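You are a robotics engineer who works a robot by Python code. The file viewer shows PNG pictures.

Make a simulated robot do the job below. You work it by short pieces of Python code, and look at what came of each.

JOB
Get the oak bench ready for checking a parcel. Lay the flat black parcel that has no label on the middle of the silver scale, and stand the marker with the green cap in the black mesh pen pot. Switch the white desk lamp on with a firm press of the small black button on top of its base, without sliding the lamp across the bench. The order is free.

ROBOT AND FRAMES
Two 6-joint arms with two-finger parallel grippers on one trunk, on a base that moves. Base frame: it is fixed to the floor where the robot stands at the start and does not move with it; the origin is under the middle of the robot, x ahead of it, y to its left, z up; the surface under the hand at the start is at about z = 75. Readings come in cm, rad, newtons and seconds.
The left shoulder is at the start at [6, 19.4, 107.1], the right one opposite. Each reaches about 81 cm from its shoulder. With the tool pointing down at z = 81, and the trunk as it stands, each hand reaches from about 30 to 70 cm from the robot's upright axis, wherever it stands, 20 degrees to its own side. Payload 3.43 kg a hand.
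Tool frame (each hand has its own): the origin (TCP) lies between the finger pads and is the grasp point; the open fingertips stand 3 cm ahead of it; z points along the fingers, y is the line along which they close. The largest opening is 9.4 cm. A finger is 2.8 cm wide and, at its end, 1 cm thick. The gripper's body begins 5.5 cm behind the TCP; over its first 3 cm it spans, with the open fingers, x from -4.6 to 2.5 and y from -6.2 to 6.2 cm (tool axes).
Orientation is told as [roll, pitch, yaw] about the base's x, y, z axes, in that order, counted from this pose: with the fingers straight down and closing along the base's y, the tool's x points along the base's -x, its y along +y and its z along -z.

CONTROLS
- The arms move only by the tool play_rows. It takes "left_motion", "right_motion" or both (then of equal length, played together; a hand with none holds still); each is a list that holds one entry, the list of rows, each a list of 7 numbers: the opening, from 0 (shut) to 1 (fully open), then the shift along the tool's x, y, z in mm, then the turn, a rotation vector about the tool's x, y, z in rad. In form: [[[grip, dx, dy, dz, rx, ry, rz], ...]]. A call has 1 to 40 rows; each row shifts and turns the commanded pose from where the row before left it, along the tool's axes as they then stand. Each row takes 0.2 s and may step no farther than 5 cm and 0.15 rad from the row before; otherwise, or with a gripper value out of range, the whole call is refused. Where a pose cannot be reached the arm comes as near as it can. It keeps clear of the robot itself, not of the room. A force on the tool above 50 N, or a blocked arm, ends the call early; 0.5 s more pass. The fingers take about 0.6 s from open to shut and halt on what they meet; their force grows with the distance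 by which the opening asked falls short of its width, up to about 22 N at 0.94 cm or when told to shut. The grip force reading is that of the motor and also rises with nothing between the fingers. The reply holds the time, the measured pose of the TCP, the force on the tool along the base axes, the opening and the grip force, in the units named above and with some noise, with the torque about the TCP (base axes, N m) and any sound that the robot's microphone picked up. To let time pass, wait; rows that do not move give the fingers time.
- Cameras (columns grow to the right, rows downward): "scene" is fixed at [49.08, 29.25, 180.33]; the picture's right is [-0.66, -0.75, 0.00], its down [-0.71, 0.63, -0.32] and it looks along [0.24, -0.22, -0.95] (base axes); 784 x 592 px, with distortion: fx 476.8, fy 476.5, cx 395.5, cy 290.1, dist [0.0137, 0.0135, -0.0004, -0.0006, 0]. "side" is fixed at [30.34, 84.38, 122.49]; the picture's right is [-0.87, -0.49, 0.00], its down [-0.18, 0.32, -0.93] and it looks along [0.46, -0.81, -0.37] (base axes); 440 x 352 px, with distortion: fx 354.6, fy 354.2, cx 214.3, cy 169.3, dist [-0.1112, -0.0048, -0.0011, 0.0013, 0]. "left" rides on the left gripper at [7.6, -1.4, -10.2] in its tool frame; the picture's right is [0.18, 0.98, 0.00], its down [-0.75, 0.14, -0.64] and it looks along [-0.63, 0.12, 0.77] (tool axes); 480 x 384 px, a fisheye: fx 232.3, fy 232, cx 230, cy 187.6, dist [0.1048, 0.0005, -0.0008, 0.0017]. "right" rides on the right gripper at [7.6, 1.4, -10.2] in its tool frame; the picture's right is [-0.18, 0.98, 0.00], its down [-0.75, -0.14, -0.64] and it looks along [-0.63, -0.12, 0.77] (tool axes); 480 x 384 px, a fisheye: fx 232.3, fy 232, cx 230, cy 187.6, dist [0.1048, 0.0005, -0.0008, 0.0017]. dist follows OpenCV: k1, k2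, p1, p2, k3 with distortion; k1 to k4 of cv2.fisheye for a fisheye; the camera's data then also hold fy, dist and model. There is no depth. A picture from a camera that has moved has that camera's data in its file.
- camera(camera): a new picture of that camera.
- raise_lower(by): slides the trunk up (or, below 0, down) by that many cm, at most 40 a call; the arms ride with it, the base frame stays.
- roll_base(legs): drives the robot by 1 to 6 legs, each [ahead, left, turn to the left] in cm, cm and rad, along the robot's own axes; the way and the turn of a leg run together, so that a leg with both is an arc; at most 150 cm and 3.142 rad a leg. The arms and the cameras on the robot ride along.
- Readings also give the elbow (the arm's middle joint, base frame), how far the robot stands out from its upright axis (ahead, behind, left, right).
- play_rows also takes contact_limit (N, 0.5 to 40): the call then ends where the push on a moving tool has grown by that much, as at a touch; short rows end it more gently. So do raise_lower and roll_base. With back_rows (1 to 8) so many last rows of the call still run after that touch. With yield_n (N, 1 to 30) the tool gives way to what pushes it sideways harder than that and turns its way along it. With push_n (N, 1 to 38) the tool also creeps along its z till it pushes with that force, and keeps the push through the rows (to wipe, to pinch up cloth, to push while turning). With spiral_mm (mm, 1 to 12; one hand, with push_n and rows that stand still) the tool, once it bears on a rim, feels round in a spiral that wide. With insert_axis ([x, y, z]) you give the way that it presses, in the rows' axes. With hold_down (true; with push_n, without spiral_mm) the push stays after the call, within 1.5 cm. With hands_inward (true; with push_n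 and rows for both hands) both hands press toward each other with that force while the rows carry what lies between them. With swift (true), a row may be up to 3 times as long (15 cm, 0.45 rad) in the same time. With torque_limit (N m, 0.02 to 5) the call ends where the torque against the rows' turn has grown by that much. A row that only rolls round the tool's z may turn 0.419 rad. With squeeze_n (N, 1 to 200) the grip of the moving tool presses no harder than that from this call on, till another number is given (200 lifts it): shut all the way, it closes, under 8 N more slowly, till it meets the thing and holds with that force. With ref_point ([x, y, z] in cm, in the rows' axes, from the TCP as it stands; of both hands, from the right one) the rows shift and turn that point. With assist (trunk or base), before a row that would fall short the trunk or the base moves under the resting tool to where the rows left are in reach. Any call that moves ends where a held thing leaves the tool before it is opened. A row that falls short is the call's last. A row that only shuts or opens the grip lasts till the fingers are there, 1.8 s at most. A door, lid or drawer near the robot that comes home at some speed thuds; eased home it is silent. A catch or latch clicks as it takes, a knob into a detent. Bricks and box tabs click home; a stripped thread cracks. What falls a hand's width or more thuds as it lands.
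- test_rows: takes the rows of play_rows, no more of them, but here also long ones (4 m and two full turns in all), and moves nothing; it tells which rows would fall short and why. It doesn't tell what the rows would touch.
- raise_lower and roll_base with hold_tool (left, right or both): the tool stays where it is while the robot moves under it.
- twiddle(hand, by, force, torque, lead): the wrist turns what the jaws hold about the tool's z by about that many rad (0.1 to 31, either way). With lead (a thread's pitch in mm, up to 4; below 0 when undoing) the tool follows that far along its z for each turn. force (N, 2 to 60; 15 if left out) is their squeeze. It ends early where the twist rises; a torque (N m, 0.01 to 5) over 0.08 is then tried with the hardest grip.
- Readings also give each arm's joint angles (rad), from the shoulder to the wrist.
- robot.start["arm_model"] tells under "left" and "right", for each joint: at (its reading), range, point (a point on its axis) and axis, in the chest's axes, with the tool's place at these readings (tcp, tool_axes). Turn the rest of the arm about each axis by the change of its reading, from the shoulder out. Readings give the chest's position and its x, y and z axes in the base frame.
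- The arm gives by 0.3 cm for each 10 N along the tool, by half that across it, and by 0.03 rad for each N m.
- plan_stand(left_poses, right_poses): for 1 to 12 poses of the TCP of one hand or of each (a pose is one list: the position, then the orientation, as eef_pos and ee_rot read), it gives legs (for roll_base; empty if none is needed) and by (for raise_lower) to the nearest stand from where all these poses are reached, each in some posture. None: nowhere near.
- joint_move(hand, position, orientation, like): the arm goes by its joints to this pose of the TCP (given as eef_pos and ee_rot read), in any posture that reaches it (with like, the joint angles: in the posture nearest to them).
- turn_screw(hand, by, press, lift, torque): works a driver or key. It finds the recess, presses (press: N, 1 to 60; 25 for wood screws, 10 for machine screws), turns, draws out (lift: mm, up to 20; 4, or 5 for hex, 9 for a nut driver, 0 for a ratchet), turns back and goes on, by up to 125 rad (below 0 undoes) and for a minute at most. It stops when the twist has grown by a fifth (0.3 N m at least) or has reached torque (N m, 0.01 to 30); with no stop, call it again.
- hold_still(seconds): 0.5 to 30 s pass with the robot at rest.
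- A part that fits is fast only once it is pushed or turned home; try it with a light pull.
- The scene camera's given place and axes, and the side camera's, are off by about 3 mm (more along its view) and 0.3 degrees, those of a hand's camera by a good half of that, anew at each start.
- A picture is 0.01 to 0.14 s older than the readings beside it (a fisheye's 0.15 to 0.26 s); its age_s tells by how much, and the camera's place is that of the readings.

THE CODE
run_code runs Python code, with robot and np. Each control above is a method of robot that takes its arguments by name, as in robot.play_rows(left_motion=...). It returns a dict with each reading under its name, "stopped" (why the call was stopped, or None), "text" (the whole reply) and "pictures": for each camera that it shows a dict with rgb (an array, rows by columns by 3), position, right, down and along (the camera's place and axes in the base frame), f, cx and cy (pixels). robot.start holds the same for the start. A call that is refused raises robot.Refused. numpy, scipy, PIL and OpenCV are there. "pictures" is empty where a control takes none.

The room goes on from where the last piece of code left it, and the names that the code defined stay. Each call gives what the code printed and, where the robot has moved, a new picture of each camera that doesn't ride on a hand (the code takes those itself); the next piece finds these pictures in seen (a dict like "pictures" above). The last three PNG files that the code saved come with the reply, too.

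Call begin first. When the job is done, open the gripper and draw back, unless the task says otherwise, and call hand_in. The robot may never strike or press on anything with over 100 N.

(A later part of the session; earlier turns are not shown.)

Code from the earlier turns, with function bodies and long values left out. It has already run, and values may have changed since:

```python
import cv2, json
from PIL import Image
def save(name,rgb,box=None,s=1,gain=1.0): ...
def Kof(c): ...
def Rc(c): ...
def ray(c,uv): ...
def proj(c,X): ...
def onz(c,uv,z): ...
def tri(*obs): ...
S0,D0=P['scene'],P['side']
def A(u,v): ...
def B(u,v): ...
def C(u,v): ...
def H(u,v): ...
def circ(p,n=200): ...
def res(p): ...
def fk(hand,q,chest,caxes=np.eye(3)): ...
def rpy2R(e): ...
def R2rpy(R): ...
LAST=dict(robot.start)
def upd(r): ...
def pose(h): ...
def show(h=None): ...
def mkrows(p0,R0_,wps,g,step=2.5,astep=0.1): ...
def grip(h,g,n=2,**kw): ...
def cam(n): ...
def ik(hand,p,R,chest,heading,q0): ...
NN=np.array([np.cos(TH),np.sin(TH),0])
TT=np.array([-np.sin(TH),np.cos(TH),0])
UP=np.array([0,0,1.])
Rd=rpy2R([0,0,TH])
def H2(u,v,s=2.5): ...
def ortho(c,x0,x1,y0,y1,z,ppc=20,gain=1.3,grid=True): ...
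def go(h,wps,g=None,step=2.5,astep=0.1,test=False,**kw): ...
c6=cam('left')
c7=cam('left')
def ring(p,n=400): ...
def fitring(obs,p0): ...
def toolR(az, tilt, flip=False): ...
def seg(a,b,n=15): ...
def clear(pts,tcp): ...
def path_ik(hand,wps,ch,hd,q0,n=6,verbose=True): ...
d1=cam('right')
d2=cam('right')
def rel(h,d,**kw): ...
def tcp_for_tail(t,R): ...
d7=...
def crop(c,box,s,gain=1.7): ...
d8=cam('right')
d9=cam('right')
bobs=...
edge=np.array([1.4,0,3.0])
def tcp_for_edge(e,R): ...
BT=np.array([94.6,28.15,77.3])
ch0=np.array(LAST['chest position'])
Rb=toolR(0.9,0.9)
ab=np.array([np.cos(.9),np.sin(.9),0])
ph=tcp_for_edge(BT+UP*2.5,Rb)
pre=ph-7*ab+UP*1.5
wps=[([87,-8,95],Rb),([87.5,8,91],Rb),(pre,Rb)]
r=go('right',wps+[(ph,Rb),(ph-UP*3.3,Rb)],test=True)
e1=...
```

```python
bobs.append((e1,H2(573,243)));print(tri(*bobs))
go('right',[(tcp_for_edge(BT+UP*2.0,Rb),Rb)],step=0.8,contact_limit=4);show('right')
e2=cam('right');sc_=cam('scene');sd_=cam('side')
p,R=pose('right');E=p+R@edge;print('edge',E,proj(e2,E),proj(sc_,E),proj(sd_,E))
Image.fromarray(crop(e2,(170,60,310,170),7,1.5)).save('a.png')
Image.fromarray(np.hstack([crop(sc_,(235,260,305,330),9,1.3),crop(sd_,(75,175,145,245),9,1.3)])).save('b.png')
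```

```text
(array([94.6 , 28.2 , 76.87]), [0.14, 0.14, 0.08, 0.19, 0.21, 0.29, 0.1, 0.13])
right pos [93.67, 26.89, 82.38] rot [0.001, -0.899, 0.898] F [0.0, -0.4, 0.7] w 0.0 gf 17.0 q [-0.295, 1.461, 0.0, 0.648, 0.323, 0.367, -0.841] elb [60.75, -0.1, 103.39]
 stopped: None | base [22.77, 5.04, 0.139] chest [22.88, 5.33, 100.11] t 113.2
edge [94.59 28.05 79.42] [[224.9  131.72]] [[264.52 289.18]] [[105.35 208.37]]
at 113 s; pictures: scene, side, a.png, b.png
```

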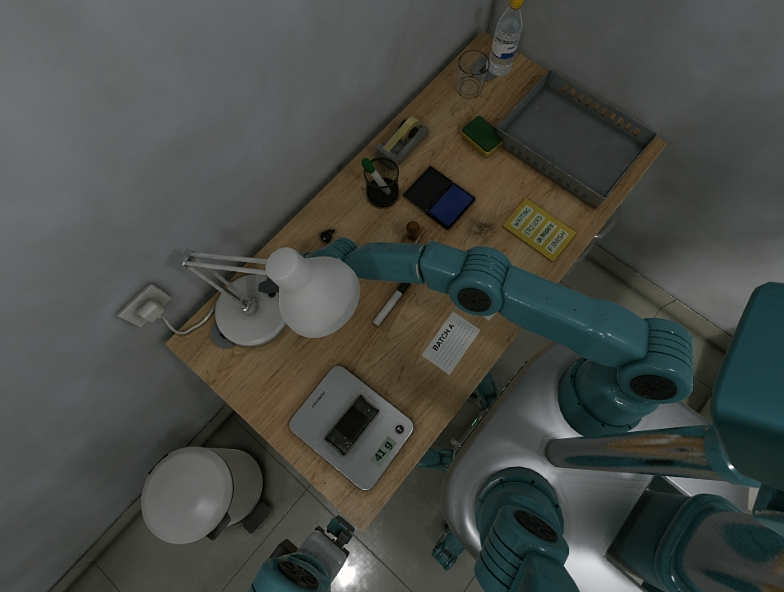

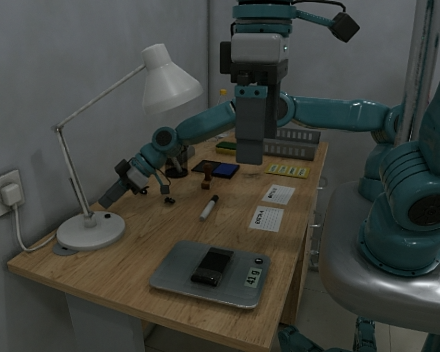

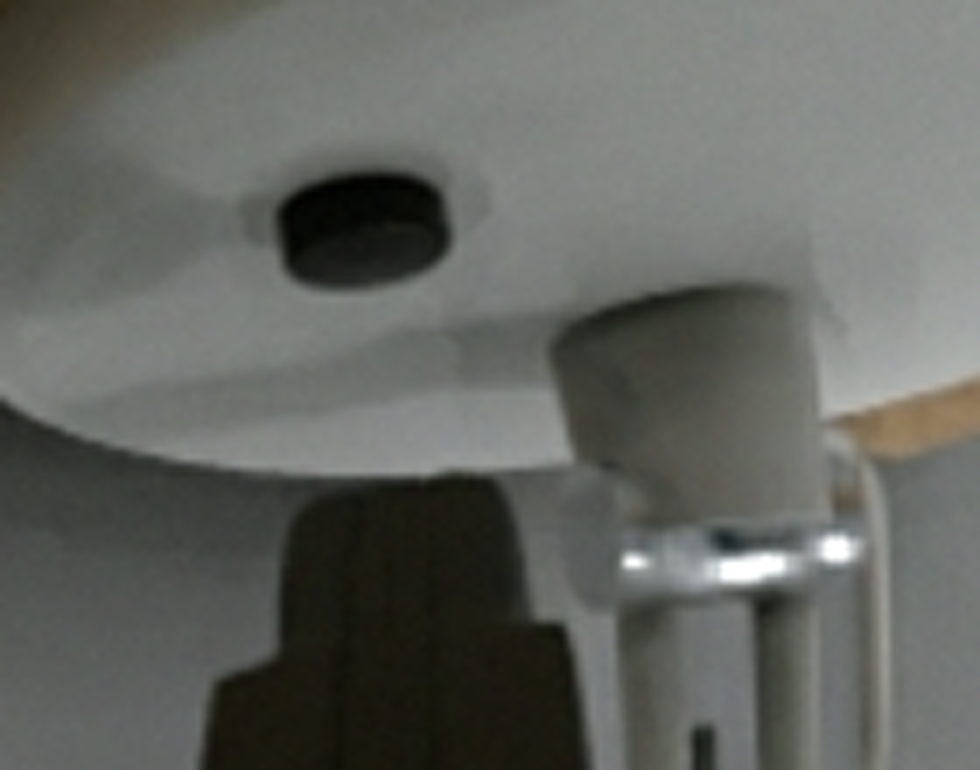

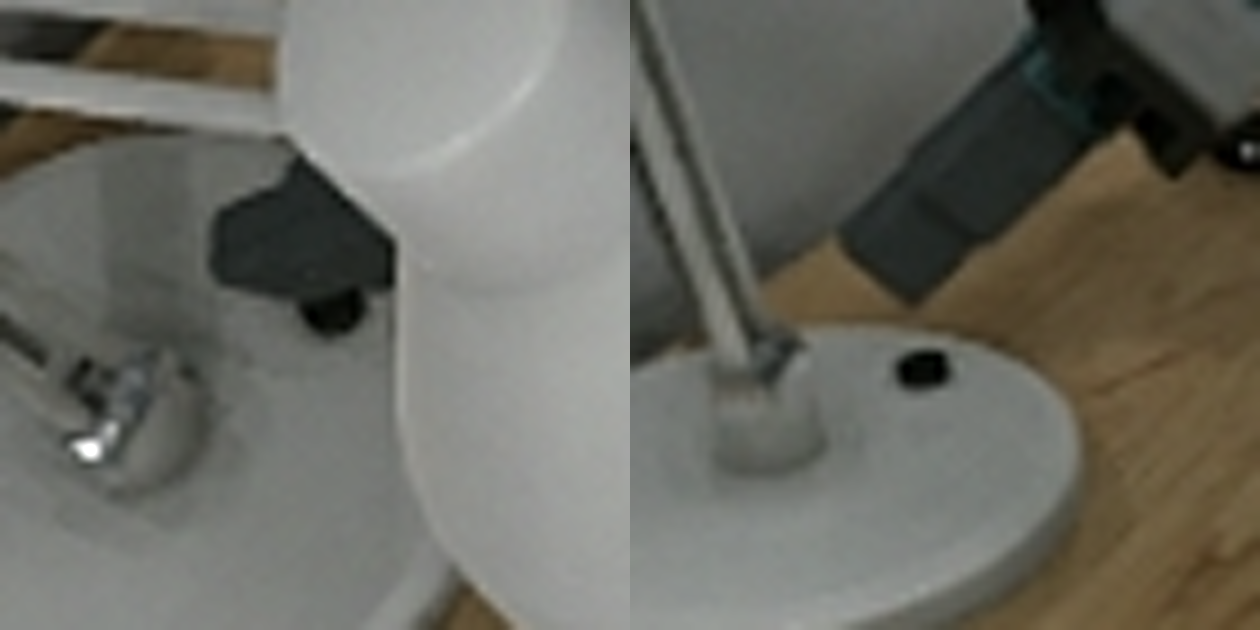

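```python
def cp(u,v,x0,y0,s): return ((u+.5)/s-.5+x0,(v+.5)/s-.5+y0)
tp=cp(395,478,170,60,7);bp=cp(368,254,170,60,7)
o,d=ray(e2,tp);Et=o+d*np.linalg.norm(E-o);print('edge by hand cam',Et)
lat=np.array([-ab[1],ab[0],0])
Bt,e=tri((e2,bp),(e1,H2(573,248)),(d1,H2(943,290)),(d7,H2(1015,28)),(c7,H2(1063,561)));print(Bt,e)
for z in(77,77.2,77.4): 
    b=onz(e2,bp,z);print(z,b,'along',(b-Et)@ab,'lat',(b-Et)@lat)
Bs,e=tri((sd_,cp(293,365,75,175,9)),(S0,B(487,294)));print('fixed cams button',Bs,e)
o,d=ray(sd_,cp(282,305,75,175,9));corner=E+lat*0.9
k=(corner-o)@lat/(d@lat);print('corner side',o+d*k,(o+d*k)@ab)
o,d=ray(sd_,cp(293,365,75,175,9));k=(E-o)@lat/(d@lat);print('button side',o+d*k,(o+d*k)@ab)
```

```text
edge by hand cam [94.48 28.08 79.2 ]
[94.67 28.26 76.99] [0.07, 0.09, 0.05, 0.06, 0.1]
77 [94.56 28.24 77.  ] along 0.17658976080732283 lat 0.039748180724555424
77.2 [94.2  27.88 77.2 ] along -0.32873805010785556 lat 0.08853333312909666
77.4 [93.85 27.51 77.4 ] along -0.8340658610230223 lat 0.13731848553362896
fixed cams button [94.12 27.66 77.27] [0.42, 0.42]
corner side [93.83 28.54 79.83] 80.68457405332684
button side [94.46 27.88 77.38] 80.55960712111805
at 113 s; pictures: none, as the robot has not moved
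```

```python
rel('right',0.1*ab+UP*-1.4,step=0.3,contact_limit=3);show('right')
p,R=pose('right')
dn=[0.0]+[float(x) for x in R.T@(-UP*0.8)]+[0,0,0]
upr=[0.0]+[float(x) for x in R.T@(UP*6)]+[0,0,0]
r=upd(robot.play_rows(right_motion=[[dn]*22+[upr]*3],contact_limit=10,back_rows=3))
print(r['text'])
e3=cam('right');save('a.png',e3['rgb'],None,2.5,1.2)
```

```text
right pos [93.84, 26.93, 80.98] rot [0.0, -0.895, 0.898] F [0.4, 0.2, -0.5] w 0.0 gf 17.4 q [-0.288, 1.513, 0.0, 0.588, 0.326, 0.377, -0.848] elb [60.68, 0.28, 101.84]
 stopped: None | base [22.77, 5.04, 0.139] chest [22.88, 5.33, 100.11] t 114.6
time: 120.4
left_eef_pos: [45.97, 46.03, 111.95]
left_ee_rot: [0.002, 0.002, 0.205]
left_ft_force: [0.8, -0.1, -0.6]
left_ft_torque: [0.0, 0.0, -0.02]
left_grip_width: 9.4
left_gripper_force: 0.1
left_joint angles: [0.234, -0.257, 0.0, 1.787, -0.344, 1.531, -0.169]
left_elbow: [19.99, 34.25, 130.17]
right_eef_pos: [93.84, 27.06, 81.89]
right_ee_rot: [0.008, -0.897, 0.896]
right_ft_force: [1.4, -0.2, -0.3]
right_ft_torque: [0.0, 0.0, -0.05]
right_grip_width: 0.0
right_gripper_force: 18.1
right_joint angles: [-0.291, 1.499, 0.0, 0.585, 0.316, 0.398, -0.834]
right_elbow: [60.34, 0.39, 102.44]
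right joints allow a turn about the tool's z of: [3.84, -2.094]
a touch in row 21; it went on from row 23
trunk travel left (down, up): [-43.1, 15.9]
robot x, y, heading: [22.77, 5.04, 0.139]
stands out: [76.2, 30.3, 43.3, 35.5]
chest position: [22.87, 5.33, 100.11]
chest axes: [[0.9901, 0.1406, 0.0001], [-0.1406, 0.9901, 0.0], [-0.0001, 0.0, 1.0]]
heard: click
at 120 s; pictures: scene, side, a.png
```

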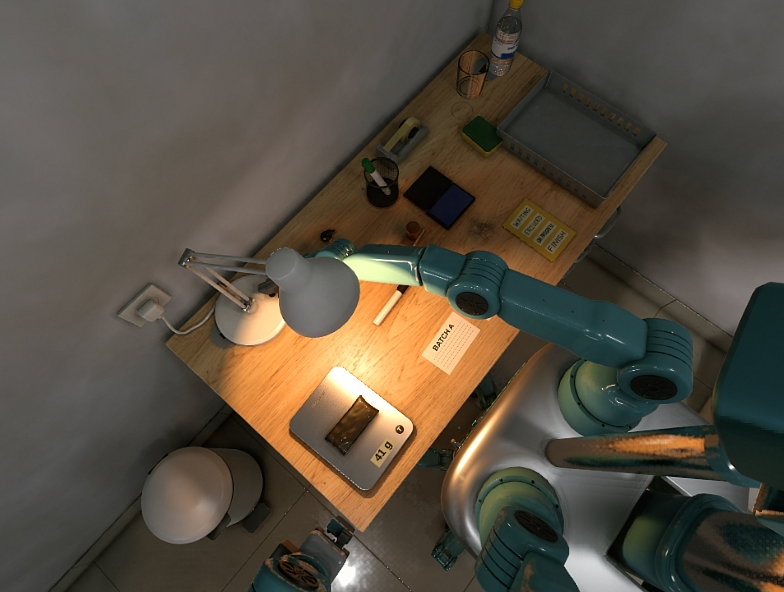

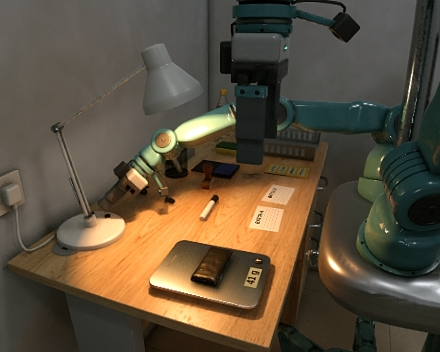

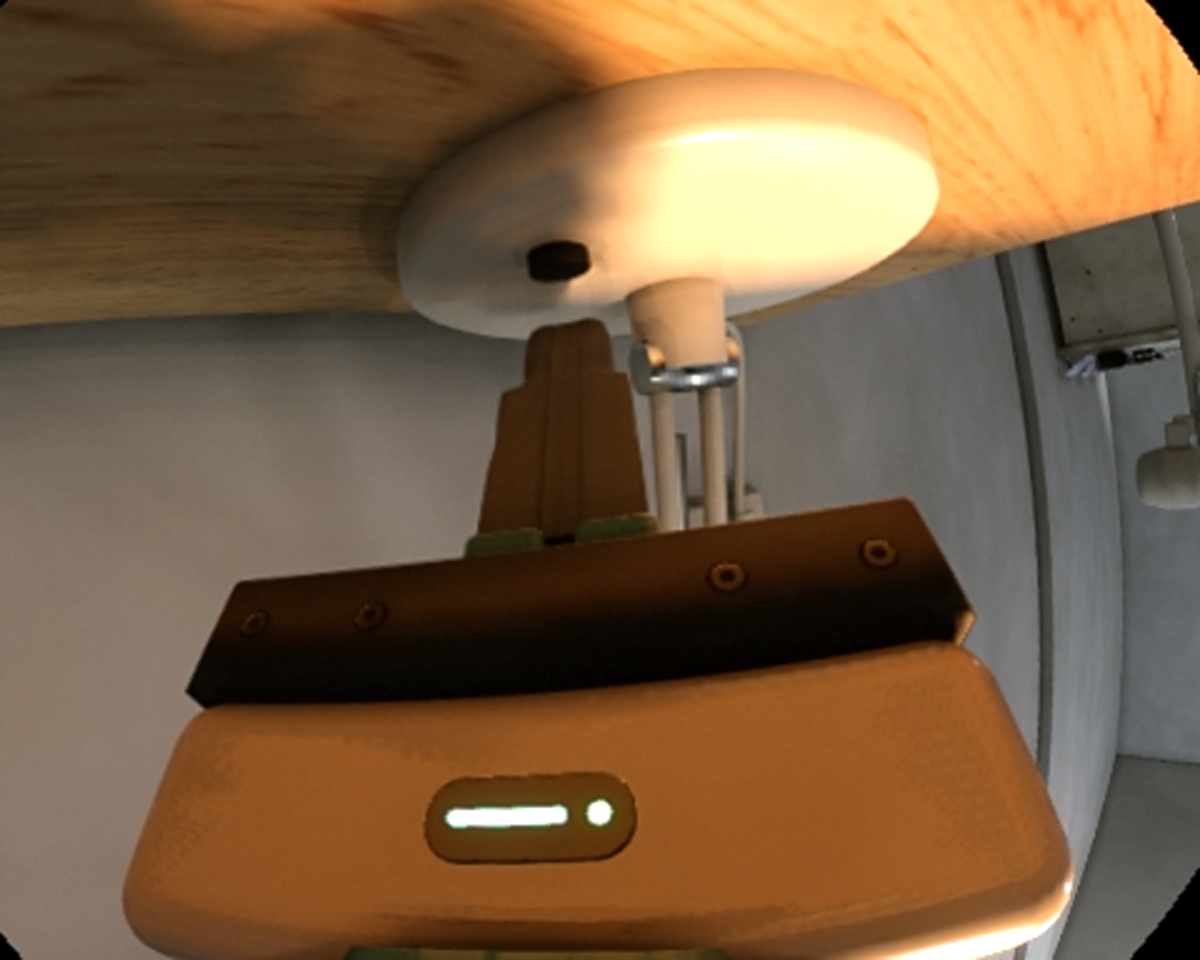

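```python
go('right',[(pre,Rb),([87.5,8,91],Rb),([87,-8,96],Rb)],step=1.5,contact_limit=6);show('right')
go('right',[([78,-18,100],toolR(0.6,0.55)),([62,-32,104],Rd)],g=1.0,step=2);show('right')
r=upd(robot.roll_base(legs=[[-14,0,0]]));show()
upd(robot.hold_still(seconds=2))
fs=cam('scene');fd=cam('side')
Image.fromarray(np.hstack([crop(S0,(150,0,680,540),1.5,1.3),crop(fs,(150,0,680,540),1.5,1.1)])).save('a.png')
Image.fromarray(ortho(fs,45,75,20,46,77.4,ppc=25,gain=1.0)).save('b.png')
def edges(c):
    g=cv2.GaussianBlur(np.log(c['rgb'].astype(np.float32).mean(2)+8),(0,0),0.8)
    return np.clip(np.hypot(cv2.Sobel(g,cv2.CV_32F,1,0),cv2.Sobel(g,cv2.CV_32F,0,1))*220,0,255).astype(np.uint8)
a,b=edges(S0),edges(fs)
Image.fromarray(cv2.resize(np.dstack([a,b,b])[0:540,150:680],None,fx=2,fy=2)).save('c.png')
```

```text
right pos [87.05, -8.15, 96.05] rot [-0.005, -0.896, 0.909] F [-0.4, -0.4, -1.2] w 0.0 gf 17.4 q [0.227, 0.55, 0.0, 1.595, 0.82, 0.597, -1.709] elb [52.38, -23.38, 122.56]
 stopped: None | base [22.77, 5.04, 0.139] chest [22.87, 5.32, 100.11] t 136.5
right pos [61.89, -31.9, 103.89] rot [0.003, -0.006, 0.137] F [0.5, 0.0, -0.3] w 9.42 gf 0.0 q [0.45, -0.047, 0.0, 1.789, -0.325, 1.257, -0.368] elb [34.97, -24.56, 129.76]
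 stopped: None | base [22.77, 5.04, 0.139] chest [22.92, 5.33, 100.11] t 140.8
left pos [32.25, 43.98, 111.8] rot [0.002, 0.004, 0.205] F [0.4, 0.1, 0.3] w 9.4 gf 0.1 q [0.234, -0.257, 0.0, 1.789, -0.344, 1.529, -0.169] elb [6.75, 32.49, 130.45]
right pos [48.07, -33.66, 104.0] rot [0.003, -0.006, 0.137] F [0.3, 0.1, 0.4] w 9.42 gf 0.1 q [0.45, -0.049, 0.0, 1.791, -0.325, 1.257, -0.37] elb [21.41, -26.57, 129.79]
 stopped: None | base [9.18, 3.52, 0.142] chest [9.19, 3.38, 100.22] t 143.9
at 146 s; pictures: scene, side, a.png, b.png, c.png
```

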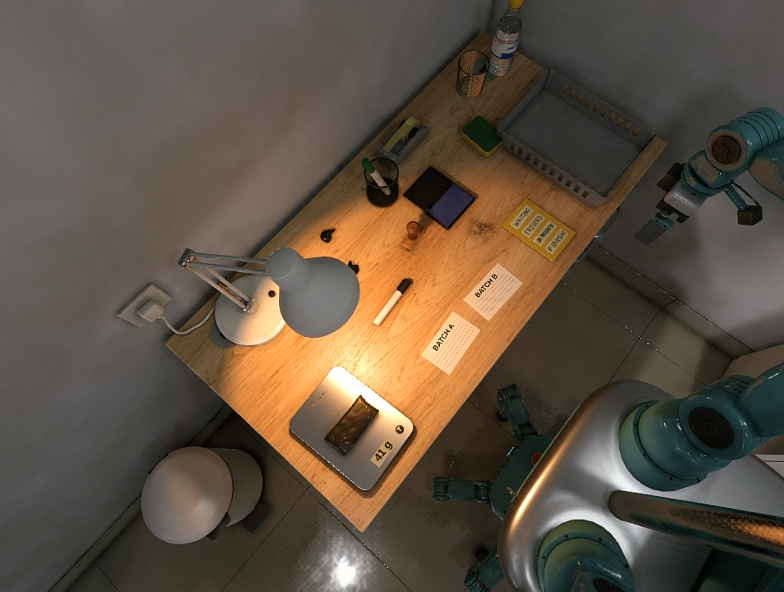

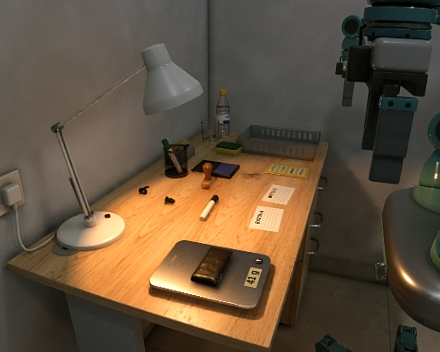

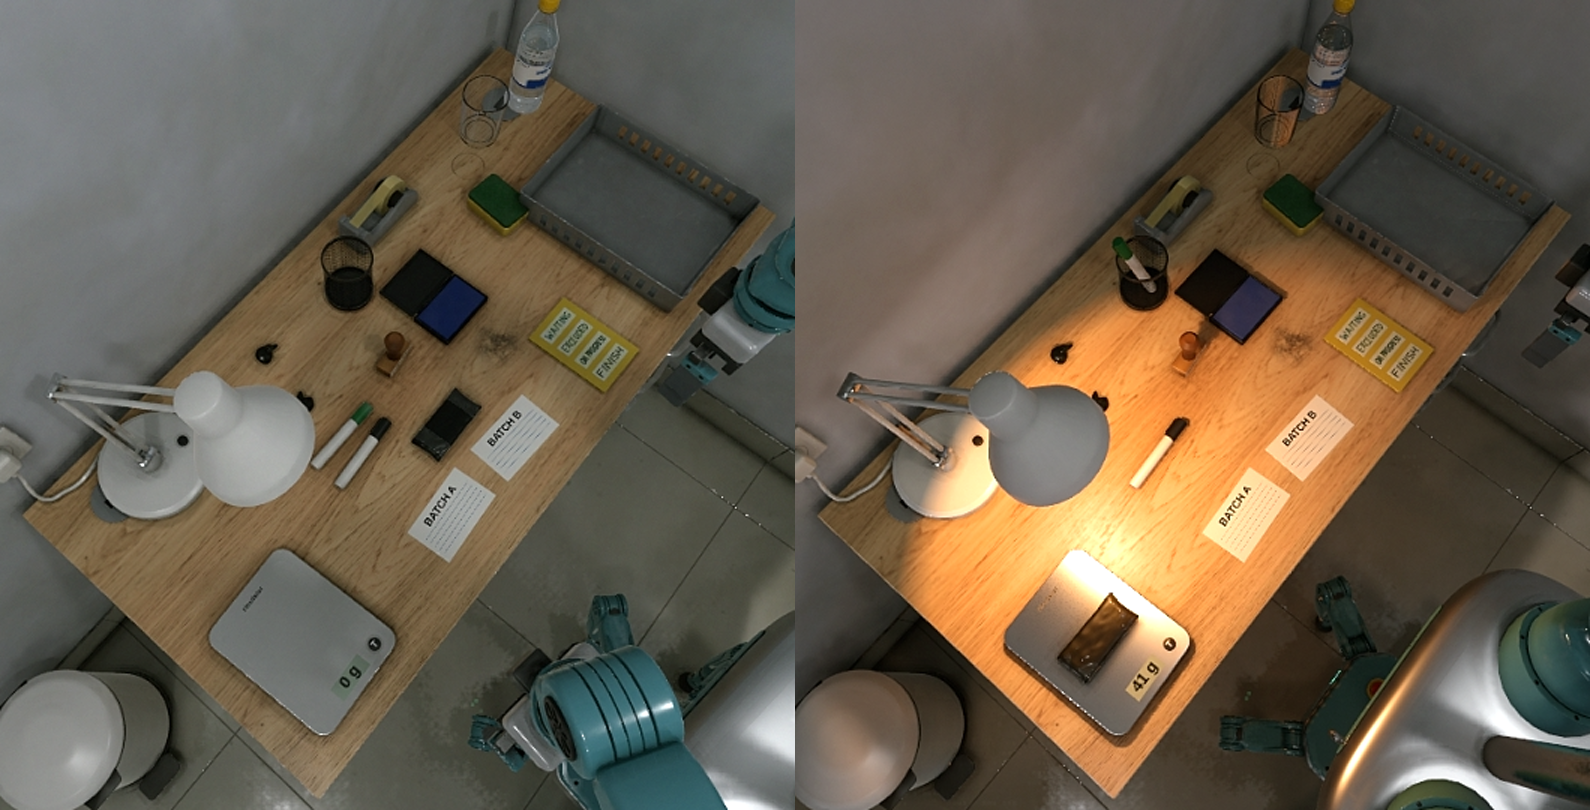

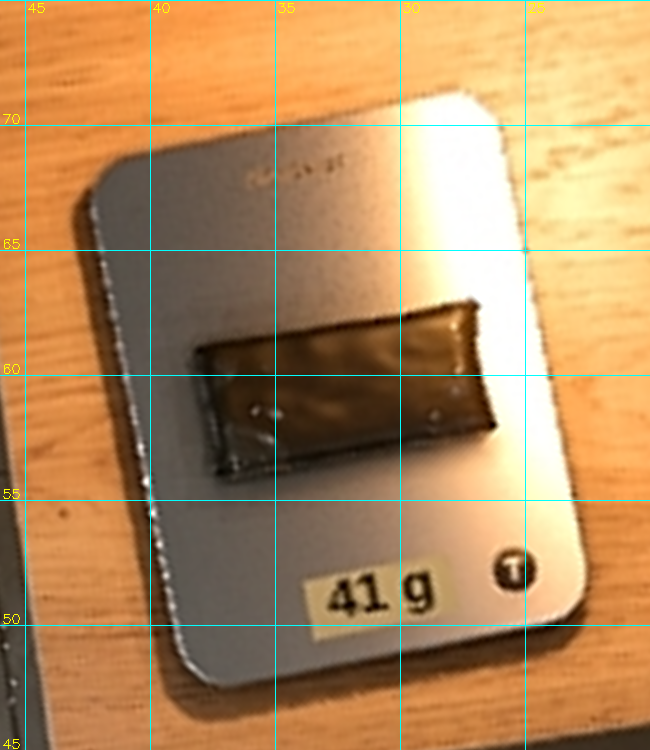

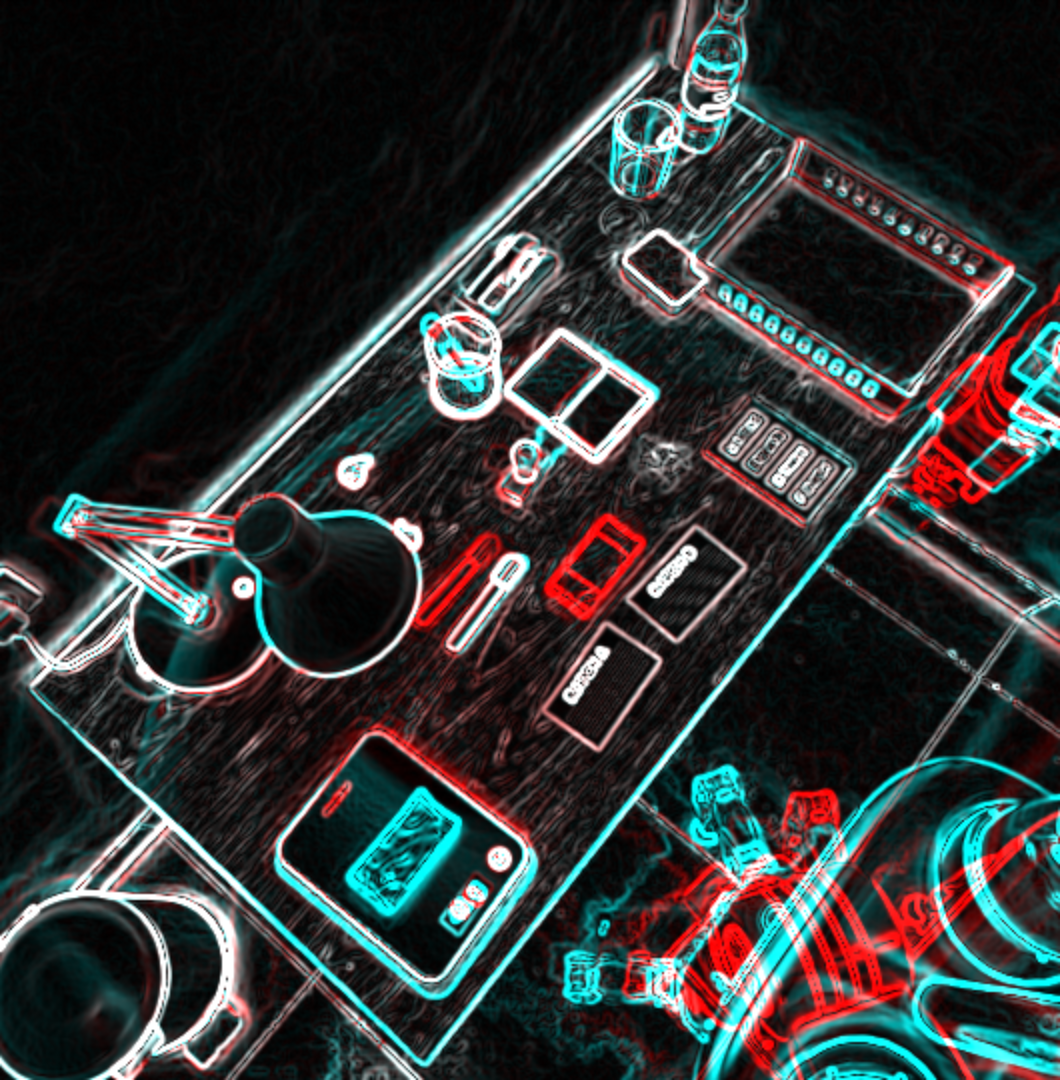

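Request:
hand_in()

```text
Handed in.
```

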